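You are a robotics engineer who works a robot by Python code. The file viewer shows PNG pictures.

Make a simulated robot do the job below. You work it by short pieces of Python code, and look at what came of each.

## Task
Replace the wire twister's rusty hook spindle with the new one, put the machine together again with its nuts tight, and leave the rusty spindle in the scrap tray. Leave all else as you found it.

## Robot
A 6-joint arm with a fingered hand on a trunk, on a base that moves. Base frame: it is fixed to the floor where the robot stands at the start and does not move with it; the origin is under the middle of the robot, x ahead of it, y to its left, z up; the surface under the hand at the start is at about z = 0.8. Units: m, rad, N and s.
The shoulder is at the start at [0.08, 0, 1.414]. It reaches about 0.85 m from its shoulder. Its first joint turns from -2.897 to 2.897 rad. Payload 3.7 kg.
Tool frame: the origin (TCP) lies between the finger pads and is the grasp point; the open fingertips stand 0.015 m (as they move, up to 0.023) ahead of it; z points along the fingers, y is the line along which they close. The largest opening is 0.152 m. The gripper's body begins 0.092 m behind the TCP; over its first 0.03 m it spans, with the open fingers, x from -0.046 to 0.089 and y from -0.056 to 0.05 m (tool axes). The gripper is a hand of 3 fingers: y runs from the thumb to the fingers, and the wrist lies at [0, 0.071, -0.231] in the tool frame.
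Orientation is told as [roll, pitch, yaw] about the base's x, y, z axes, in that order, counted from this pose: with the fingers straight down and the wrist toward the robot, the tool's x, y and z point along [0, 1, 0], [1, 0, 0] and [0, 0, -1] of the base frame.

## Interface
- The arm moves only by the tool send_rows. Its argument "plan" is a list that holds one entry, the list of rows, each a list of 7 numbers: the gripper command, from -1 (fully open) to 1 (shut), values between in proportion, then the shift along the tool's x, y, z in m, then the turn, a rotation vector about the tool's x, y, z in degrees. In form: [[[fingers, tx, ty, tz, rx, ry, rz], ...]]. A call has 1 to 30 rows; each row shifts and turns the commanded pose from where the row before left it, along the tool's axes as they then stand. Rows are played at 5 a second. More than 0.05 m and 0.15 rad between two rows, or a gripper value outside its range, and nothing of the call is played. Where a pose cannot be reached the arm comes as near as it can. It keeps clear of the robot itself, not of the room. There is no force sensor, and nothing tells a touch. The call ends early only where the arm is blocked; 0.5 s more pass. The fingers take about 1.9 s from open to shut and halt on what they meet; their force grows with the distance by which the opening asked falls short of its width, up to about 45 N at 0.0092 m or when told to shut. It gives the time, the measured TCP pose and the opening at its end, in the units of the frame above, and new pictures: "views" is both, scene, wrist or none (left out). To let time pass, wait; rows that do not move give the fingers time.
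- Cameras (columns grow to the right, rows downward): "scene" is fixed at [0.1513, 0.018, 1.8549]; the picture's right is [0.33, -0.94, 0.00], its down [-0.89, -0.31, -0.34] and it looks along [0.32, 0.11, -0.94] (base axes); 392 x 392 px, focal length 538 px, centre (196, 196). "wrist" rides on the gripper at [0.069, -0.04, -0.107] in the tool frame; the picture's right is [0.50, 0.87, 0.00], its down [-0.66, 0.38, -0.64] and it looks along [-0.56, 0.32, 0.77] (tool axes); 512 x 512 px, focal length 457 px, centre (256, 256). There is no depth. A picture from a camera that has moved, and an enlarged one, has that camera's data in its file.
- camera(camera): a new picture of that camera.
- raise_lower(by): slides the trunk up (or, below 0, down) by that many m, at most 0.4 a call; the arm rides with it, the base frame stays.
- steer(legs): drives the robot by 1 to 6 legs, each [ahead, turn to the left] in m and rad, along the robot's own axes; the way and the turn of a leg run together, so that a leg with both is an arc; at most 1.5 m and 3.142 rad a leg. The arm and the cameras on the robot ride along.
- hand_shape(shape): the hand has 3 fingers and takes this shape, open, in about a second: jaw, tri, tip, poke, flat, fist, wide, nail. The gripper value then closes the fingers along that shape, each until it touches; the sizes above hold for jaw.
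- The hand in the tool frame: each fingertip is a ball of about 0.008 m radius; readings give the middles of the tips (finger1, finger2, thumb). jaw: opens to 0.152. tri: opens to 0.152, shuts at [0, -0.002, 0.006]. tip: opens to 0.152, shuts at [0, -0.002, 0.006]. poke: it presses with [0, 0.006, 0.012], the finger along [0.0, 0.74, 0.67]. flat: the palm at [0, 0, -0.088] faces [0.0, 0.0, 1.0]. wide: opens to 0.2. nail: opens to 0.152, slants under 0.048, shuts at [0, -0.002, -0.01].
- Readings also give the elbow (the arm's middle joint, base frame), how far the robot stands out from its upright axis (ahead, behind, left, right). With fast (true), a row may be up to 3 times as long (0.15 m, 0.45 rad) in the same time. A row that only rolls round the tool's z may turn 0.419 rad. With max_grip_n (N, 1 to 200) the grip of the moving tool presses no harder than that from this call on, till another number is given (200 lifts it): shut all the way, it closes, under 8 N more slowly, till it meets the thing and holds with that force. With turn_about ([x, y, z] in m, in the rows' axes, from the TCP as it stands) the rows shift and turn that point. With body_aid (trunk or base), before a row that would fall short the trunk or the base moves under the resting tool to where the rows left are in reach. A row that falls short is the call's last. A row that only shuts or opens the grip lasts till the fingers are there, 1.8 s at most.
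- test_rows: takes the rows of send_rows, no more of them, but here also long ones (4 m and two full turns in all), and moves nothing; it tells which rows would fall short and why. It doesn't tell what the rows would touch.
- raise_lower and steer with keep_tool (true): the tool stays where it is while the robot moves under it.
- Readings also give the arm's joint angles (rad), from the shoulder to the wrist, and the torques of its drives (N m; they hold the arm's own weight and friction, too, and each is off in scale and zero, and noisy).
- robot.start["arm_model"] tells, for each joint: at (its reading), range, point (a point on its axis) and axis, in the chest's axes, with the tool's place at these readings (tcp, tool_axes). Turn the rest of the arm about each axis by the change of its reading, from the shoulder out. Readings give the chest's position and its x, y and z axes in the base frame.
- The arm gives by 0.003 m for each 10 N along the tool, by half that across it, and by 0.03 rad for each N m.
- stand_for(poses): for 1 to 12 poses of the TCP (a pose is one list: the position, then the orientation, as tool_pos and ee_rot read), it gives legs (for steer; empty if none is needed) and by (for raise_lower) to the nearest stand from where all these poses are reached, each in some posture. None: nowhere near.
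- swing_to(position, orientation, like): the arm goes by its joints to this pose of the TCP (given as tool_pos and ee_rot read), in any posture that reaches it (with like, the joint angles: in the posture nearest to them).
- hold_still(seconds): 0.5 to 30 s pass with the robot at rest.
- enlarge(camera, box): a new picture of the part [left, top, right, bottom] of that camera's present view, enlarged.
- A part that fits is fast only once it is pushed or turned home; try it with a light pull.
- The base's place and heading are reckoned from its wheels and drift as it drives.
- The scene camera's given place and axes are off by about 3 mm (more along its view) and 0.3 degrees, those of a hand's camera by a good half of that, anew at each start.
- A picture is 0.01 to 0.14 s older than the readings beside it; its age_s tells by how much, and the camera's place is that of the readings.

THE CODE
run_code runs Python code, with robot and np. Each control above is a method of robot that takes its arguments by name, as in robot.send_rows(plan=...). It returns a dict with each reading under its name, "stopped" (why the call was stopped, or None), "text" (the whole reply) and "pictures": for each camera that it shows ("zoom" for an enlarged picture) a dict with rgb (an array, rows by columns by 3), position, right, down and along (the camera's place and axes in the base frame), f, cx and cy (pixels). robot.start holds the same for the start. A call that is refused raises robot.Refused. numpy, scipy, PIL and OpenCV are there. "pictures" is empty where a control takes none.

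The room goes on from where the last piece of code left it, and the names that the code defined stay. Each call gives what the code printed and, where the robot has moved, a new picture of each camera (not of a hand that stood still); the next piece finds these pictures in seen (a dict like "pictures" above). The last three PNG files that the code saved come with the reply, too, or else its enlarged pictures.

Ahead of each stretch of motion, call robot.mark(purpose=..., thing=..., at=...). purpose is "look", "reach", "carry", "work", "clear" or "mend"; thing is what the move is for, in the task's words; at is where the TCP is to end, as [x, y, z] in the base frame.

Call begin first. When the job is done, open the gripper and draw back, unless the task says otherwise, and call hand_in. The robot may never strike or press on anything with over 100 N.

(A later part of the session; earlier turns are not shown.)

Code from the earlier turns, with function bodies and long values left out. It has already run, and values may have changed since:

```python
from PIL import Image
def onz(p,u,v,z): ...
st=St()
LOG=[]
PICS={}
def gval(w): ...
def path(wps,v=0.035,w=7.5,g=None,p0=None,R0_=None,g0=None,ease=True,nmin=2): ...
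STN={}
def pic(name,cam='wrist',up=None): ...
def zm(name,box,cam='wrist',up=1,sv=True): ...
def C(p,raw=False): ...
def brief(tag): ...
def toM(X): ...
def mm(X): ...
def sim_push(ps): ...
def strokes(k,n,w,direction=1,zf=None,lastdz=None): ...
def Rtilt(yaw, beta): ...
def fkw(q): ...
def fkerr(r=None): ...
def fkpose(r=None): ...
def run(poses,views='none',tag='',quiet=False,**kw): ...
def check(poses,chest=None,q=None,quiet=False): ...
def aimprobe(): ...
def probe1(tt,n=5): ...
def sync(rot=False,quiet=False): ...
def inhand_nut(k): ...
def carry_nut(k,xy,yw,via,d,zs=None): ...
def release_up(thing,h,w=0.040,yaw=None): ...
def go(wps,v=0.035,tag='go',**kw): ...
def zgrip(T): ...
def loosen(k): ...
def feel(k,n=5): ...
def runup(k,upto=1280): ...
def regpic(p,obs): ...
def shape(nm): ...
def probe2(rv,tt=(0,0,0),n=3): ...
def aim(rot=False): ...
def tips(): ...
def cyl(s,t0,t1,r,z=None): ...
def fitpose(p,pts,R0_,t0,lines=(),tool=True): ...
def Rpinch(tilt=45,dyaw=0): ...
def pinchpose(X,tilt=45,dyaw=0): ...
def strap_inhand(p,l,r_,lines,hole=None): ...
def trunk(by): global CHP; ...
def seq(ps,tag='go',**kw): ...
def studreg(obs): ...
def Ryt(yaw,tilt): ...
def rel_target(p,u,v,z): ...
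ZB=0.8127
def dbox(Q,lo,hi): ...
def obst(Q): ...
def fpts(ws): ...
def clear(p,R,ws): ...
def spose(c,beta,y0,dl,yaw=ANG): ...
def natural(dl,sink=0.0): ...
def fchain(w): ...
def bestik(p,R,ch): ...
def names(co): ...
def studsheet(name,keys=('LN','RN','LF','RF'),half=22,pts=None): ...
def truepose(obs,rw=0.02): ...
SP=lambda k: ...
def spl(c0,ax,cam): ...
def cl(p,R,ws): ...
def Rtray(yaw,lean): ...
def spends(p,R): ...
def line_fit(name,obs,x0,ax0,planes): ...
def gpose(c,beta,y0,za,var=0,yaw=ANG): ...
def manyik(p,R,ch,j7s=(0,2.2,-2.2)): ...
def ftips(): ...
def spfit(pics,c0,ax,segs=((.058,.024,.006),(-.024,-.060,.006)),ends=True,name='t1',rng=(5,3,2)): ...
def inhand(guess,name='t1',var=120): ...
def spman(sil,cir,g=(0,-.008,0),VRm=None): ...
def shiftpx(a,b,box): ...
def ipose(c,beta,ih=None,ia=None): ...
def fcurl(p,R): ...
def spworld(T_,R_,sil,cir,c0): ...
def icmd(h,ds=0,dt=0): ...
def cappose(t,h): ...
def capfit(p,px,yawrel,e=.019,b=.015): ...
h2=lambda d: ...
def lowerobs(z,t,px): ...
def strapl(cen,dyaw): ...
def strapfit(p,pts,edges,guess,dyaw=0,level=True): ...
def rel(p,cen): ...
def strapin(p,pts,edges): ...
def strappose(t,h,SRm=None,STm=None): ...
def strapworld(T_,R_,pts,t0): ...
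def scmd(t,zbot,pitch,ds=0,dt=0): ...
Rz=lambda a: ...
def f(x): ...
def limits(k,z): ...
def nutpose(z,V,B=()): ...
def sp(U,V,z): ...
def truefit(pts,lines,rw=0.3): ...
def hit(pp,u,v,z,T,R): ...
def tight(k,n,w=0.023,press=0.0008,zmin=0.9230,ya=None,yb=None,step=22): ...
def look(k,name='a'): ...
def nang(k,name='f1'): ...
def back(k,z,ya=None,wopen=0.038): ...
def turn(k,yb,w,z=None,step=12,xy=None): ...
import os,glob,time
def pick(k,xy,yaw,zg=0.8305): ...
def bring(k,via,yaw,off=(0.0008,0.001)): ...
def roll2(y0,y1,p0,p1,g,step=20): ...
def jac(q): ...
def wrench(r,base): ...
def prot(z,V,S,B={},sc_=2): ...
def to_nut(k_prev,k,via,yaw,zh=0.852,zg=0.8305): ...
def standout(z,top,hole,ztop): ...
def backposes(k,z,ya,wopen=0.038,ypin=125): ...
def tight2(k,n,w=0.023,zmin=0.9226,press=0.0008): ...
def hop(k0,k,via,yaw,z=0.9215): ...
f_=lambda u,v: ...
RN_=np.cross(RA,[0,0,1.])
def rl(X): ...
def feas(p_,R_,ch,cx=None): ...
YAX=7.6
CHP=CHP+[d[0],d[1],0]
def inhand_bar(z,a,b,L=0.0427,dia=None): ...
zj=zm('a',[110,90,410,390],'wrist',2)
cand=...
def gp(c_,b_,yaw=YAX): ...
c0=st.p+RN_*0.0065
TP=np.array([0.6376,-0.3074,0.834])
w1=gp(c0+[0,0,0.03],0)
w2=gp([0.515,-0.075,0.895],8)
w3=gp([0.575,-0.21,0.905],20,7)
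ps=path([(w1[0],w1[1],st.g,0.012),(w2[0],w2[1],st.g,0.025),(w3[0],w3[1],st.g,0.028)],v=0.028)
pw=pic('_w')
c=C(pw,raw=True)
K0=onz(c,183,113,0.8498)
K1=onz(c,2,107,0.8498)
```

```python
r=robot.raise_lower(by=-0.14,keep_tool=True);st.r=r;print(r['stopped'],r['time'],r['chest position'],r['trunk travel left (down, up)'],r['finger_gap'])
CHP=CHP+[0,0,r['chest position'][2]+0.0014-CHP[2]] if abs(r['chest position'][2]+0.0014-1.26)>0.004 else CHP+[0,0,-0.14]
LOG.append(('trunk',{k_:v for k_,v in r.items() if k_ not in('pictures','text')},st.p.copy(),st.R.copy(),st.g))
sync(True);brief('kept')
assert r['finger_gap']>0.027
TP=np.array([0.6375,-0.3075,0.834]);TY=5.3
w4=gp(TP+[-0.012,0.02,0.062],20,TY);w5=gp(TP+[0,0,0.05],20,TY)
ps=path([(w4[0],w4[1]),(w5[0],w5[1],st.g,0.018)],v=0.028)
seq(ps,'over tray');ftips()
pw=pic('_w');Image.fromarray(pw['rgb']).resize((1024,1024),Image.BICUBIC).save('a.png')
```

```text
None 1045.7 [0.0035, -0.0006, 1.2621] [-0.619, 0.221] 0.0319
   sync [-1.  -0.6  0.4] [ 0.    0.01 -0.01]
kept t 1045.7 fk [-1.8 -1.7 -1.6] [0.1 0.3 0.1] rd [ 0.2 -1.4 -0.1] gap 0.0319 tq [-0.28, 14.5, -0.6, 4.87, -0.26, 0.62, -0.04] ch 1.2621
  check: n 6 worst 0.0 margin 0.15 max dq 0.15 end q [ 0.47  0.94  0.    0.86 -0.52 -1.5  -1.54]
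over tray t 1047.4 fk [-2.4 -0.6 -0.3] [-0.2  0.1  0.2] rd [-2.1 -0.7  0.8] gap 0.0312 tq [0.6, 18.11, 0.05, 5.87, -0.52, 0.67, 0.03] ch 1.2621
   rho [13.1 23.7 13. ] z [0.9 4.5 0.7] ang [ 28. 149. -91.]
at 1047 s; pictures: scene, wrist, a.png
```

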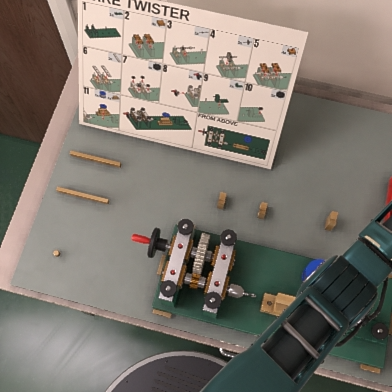

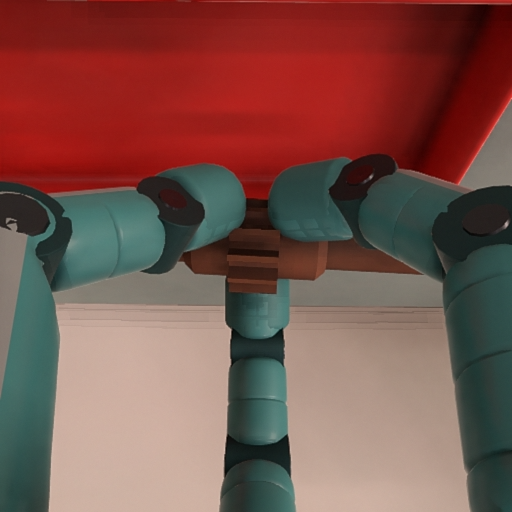

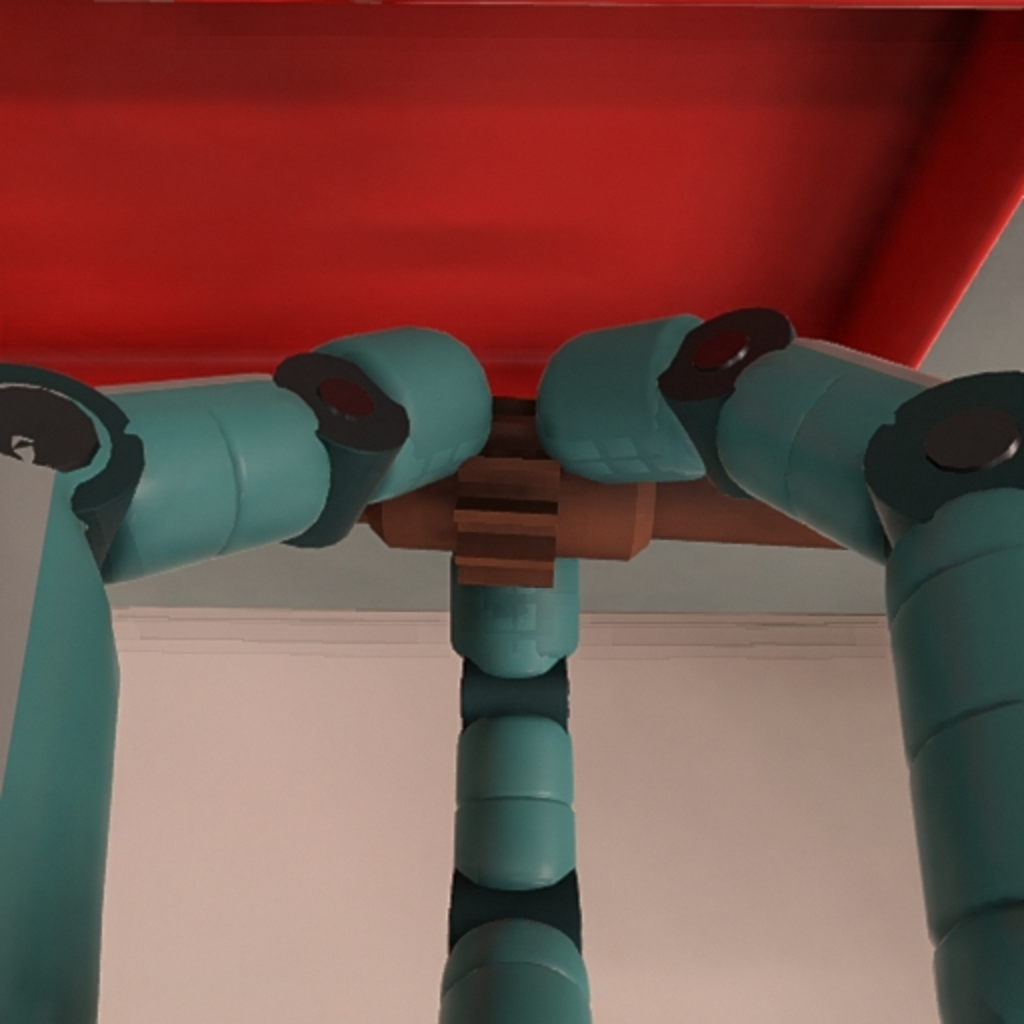

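```python
c=C(pw,raw=True);S_=STN[pw['stn']];Rb=Rtilt(TY,20);cS=S_[0]+Rb@[0,0.0065,0]
A_=np.array([-np.sin(np.radians(TY)),np.cos(np.radians(TY)),0]);N_=np.cross(A_,[0,0,1.])
for nm,u,v,z in [('near rim',500,4,0.8498),('near rim',900,8,0.8498),('left rim',1020,200,0.8498),('left rim',925,360,0.8498),('left floor',950,80,0.817),('left floor',840,325,0.817),('far floor',510,362,0.817),('far floor',60,358,0.817),('view end',0,200,0.817)]:
    X=onz(c,u/2,v/2,z);print(nm,((X-cS)@A_*1000).round(1),((X-cS)@N_*1000).round(1))
print(cS)
```

```text
near rim -2.2 -54.1
near rim 44.5 -53.9
left rim 72.1 -25.9
left rim 72.6 9.6
left floor 71.5 -22.1
left floor 72.1 37.4
far floor -0.8 50.7
far floor -105.5 50.1
view end -97.3 3.9
[ 0.6354 -0.3082  0.8836]
at 1047 s; pictures: none, as the robot has not moved
```

```python
x0=st.p.copy();R_=st.R.copy();d_=A_*0.002+N_*0.003
ps=[(x0+d_*a+[0,0,dz],R_,st.g) for a,dz in [(0.4,-0.006),(1,-0.018),(1,-0.031),(1,-0.041),(1,-0.047),(1,-0.0495)]]
seq(ps,'in tray');ftips()
pw=pic('_w');Image.fromarray(pw['rgb']).resize((1024,1024),Image.BICUBIC).save('a.png')
```

```text
check: n 6 worst 0.0 margin 0.523 max dq 0.05 end q [ 0.46  0.95  0.    0.65 -0.53 -1.33 -1.44]
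in tray t 1049.1 fk [-1.9 -1.  -1.5] [-0.2  0.1  0.2] rd [-0.9 -1.5  0.7] gap 0.0311 tq [0.47, 17.73, -0.3, 5.84, -0.46, 0.52, -0.02] ch 1.2621
   rho [13.1 23.7 13. ] z [0.9 4.5 0.7] ang [ 28. 149. -91.]
at 1049 s; pictures: scene, wrist, a.png
```

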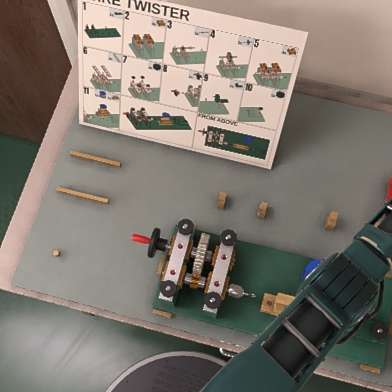

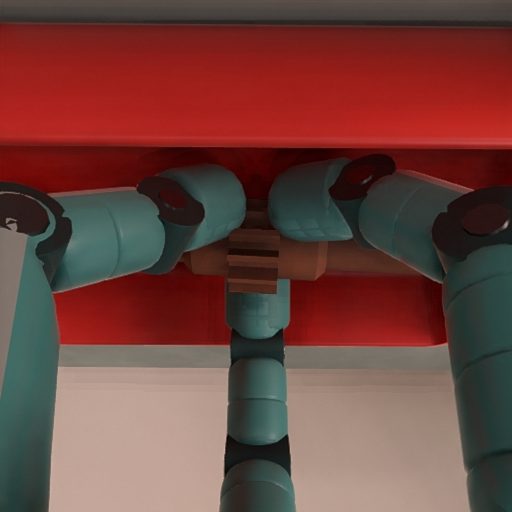

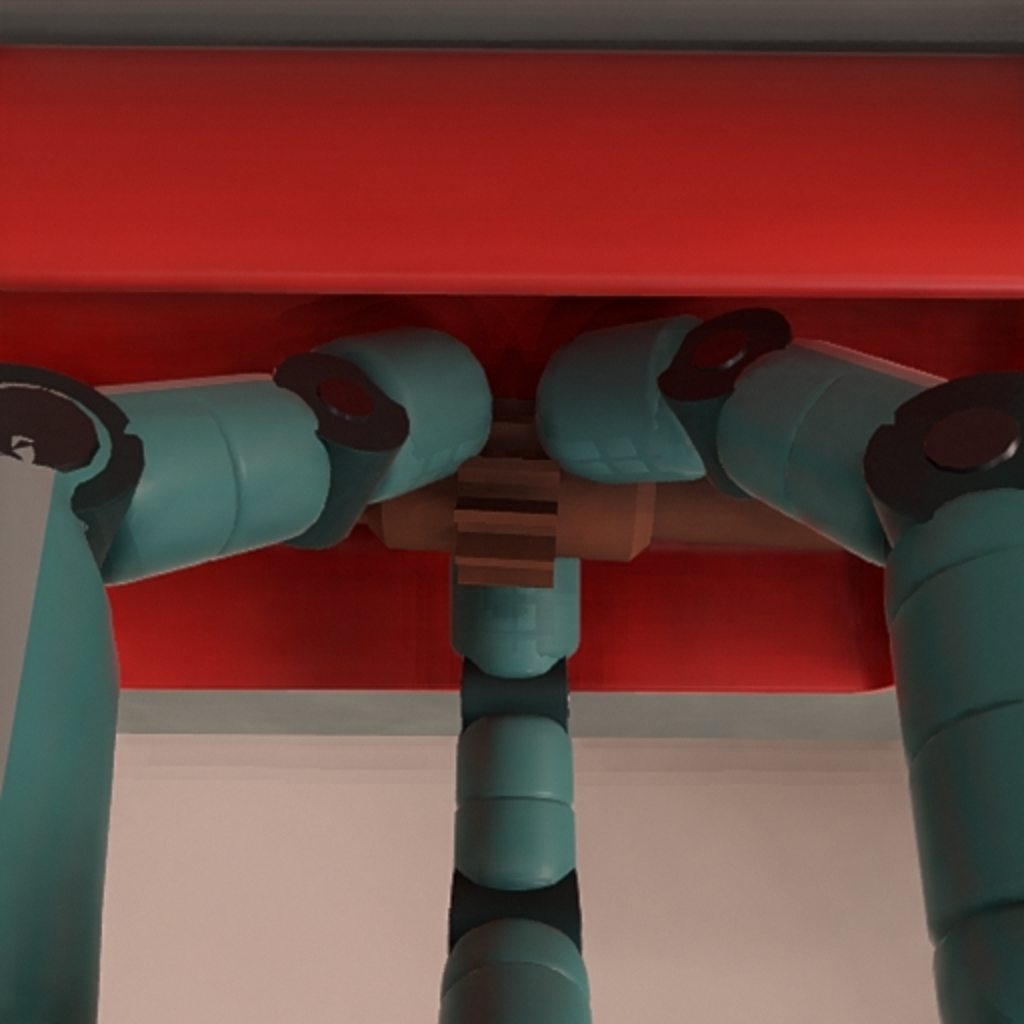

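```python
x0=st.p.copy()
endp,endR=gp([0.575,-0.345,0.955],10,TY)
robot.mark(purpose='clear',thing='rusty spindle',at=list(endp))
ps=[(x0+[0,0,dz],R_,gval(w)) for dz,w in [(0.001,0.027),(0.003,0.035),(0.006,0.043),(0.008,0.045),(0.018,0.045),(0.036,0.045)]]
ps+=path([(x0+[-0.012,-0.006,0.07],R_,gval(0.05)),(endp,endR,gval(0.10))],p0=ps[-1][0],R0_=R_,g0=gval(0.045),v=0.03)
seq(ps,'clear',max_grip_n=200)
pw=pic('_w');Image.fromarray(pw['rgb']).resize((1024,1024),Image.BICUBIC).save('a.png')
```

```text
check: n 11 worst 0.0 margin 0.238 max dq 0.1 end q [ 0.54  0.99  0.    1.04 -0.6  -1.77 -1.83]
clear t 1052.0 fk [-0.2 -0.8 -2.1] [0.  0.1 0.1] rd [ 0.4 -1.1 -2.1] gap 0.0985 tq [0.31, 17.24, -0.49, 4.28, -0.39, 0.39, -0.09] ch 1.2621
at 1052 s; pictures: scene, wrist, a.png
```

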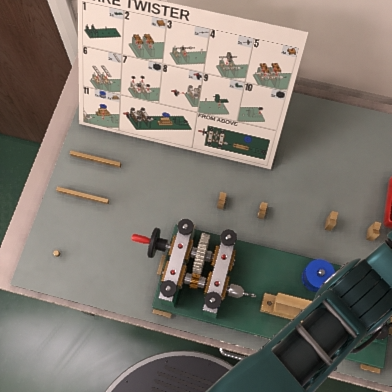

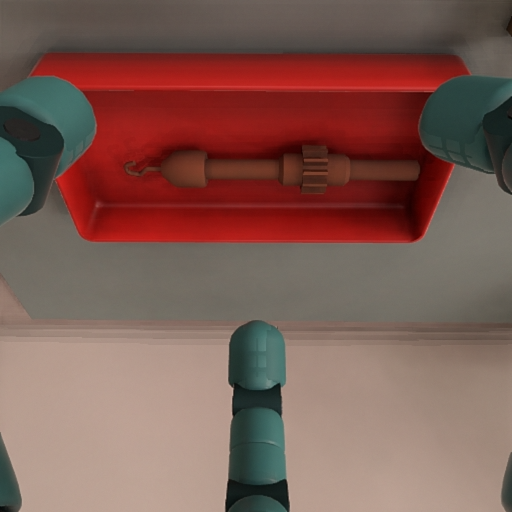

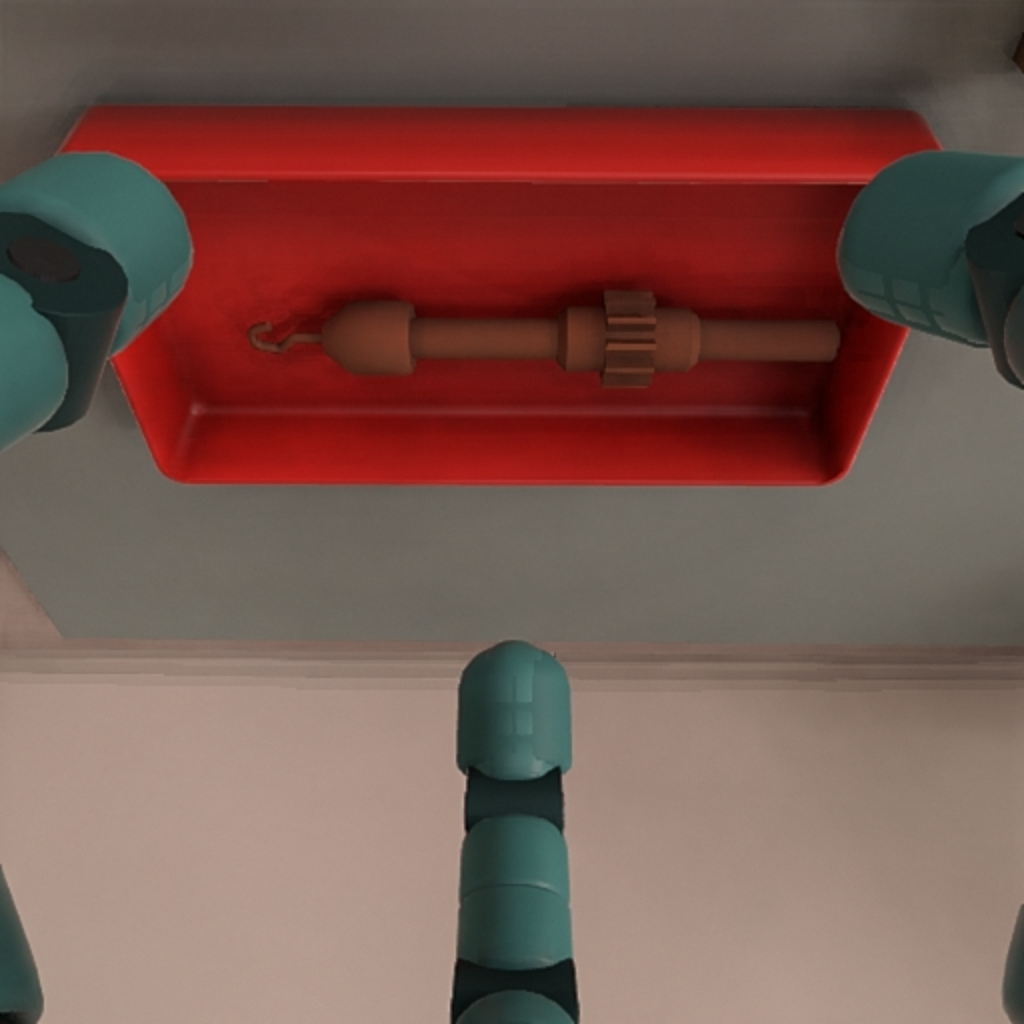

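```python
s0=robot.start['pictures']['scene']['rgb'];s1=pic('_s','scene')['rgb']
Image.fromarray(np.hstack([s0,s1])).resize((1568,784),Image.BICUBIC).save('a.png')
zm('b',[125,205,275,330],'scene',2)
print([n_ for n_ in ['mach.png'] if os.path.exists(n_)])
Image.open('mach.png').resize((784,784)).save('c.png')
```

```text
['mach.png']
at 1052 s; pictures: a.png, b.png, c.png
```

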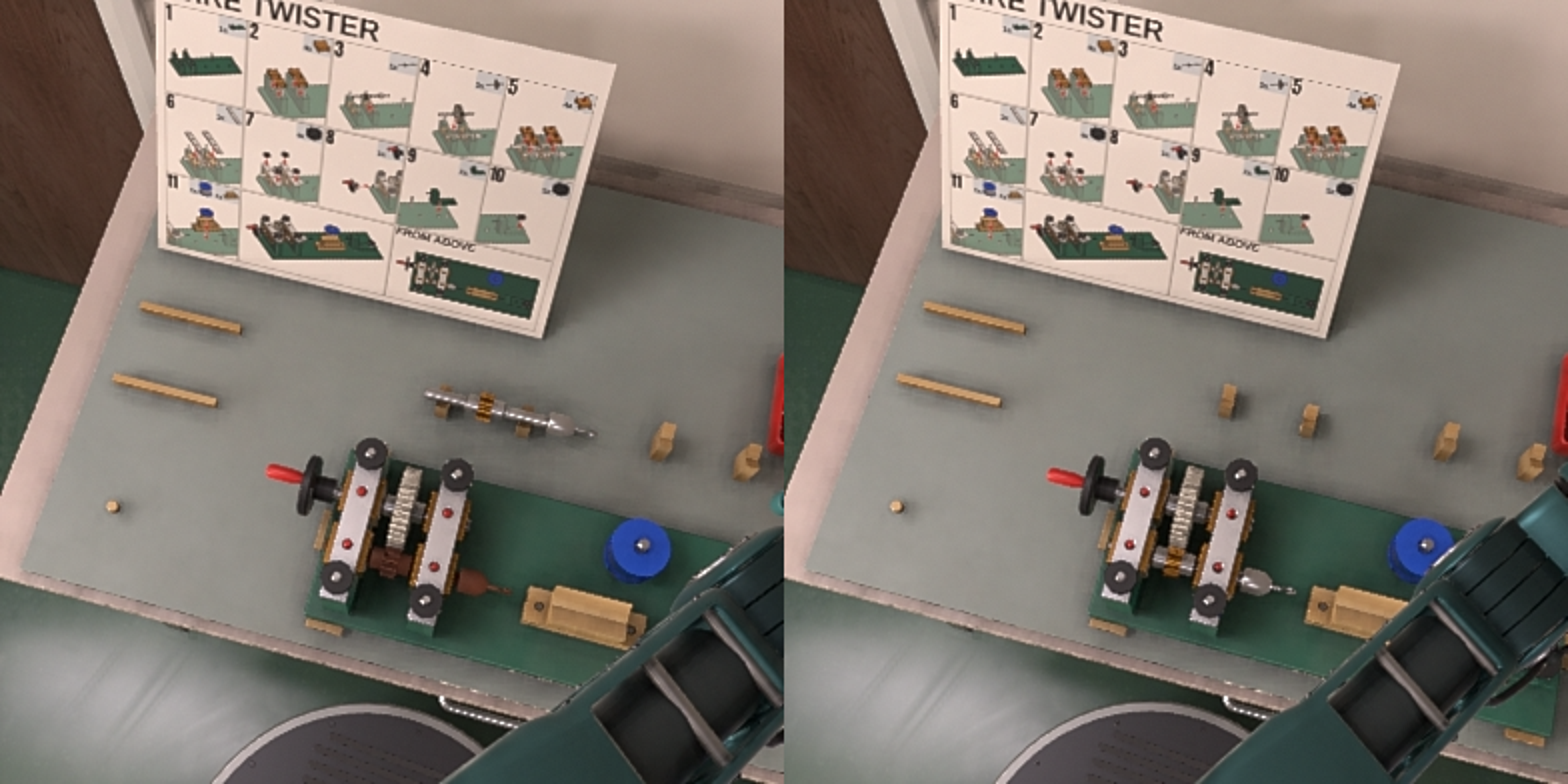

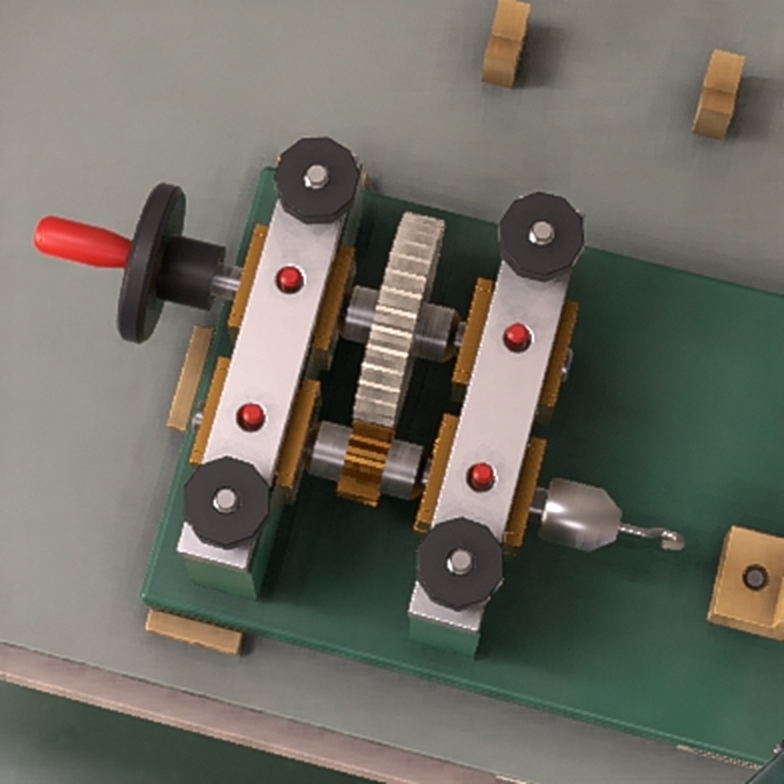

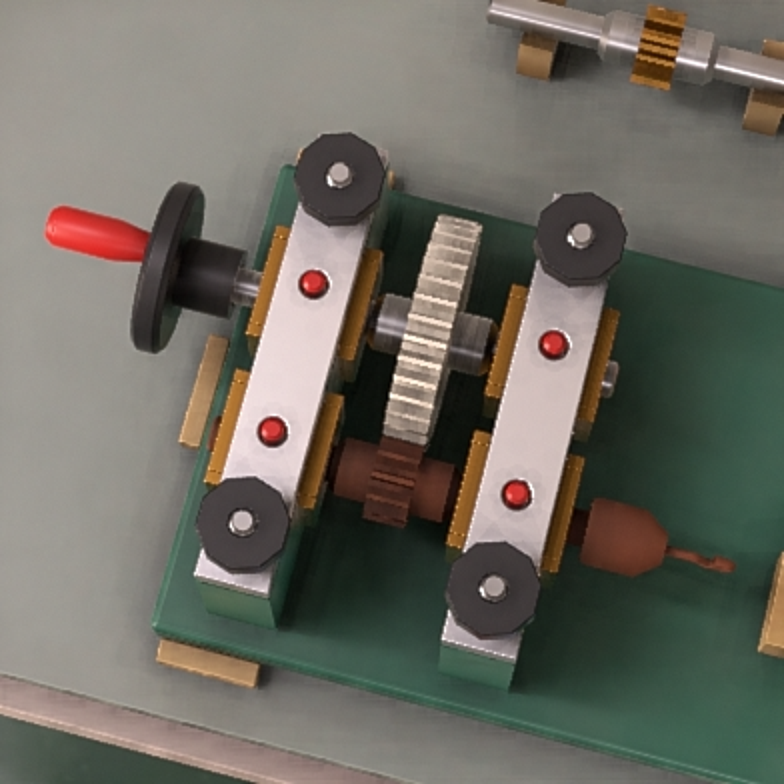

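```python
robot.mark(purpose='clear',thing='rusty spindle',at=list(st.p+[0,0,0.15]))
trunk(0.15)
```

```text
trunk t 1054.4 fk [-0.6 -0.5 -0.4] [0.  0.1 0.1] rd [ 0.3 -1.3 -2.5] gap 0.0988 tq [0.11, 17.37, -0.45, 4.77, -0.33, 0.3, -0.1] ch 1.4081
at 1054 s; pictures: scene, wrist
```

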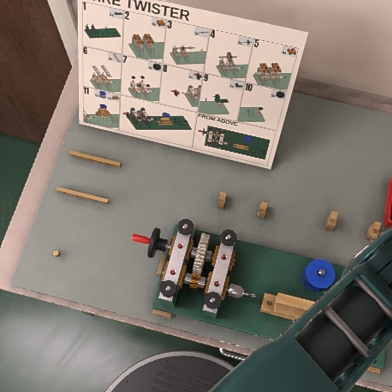

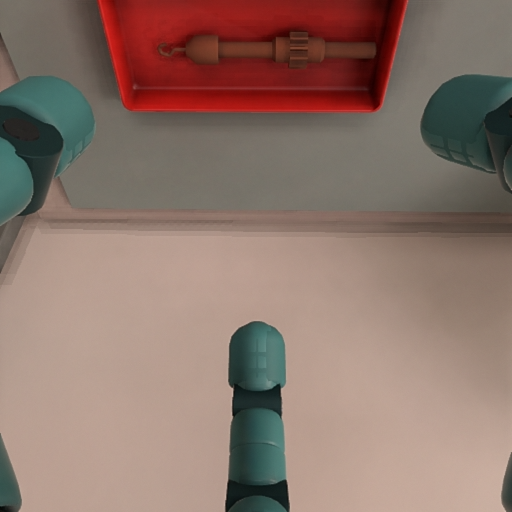

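Request:
hand_in()

```text
Handed in.
```

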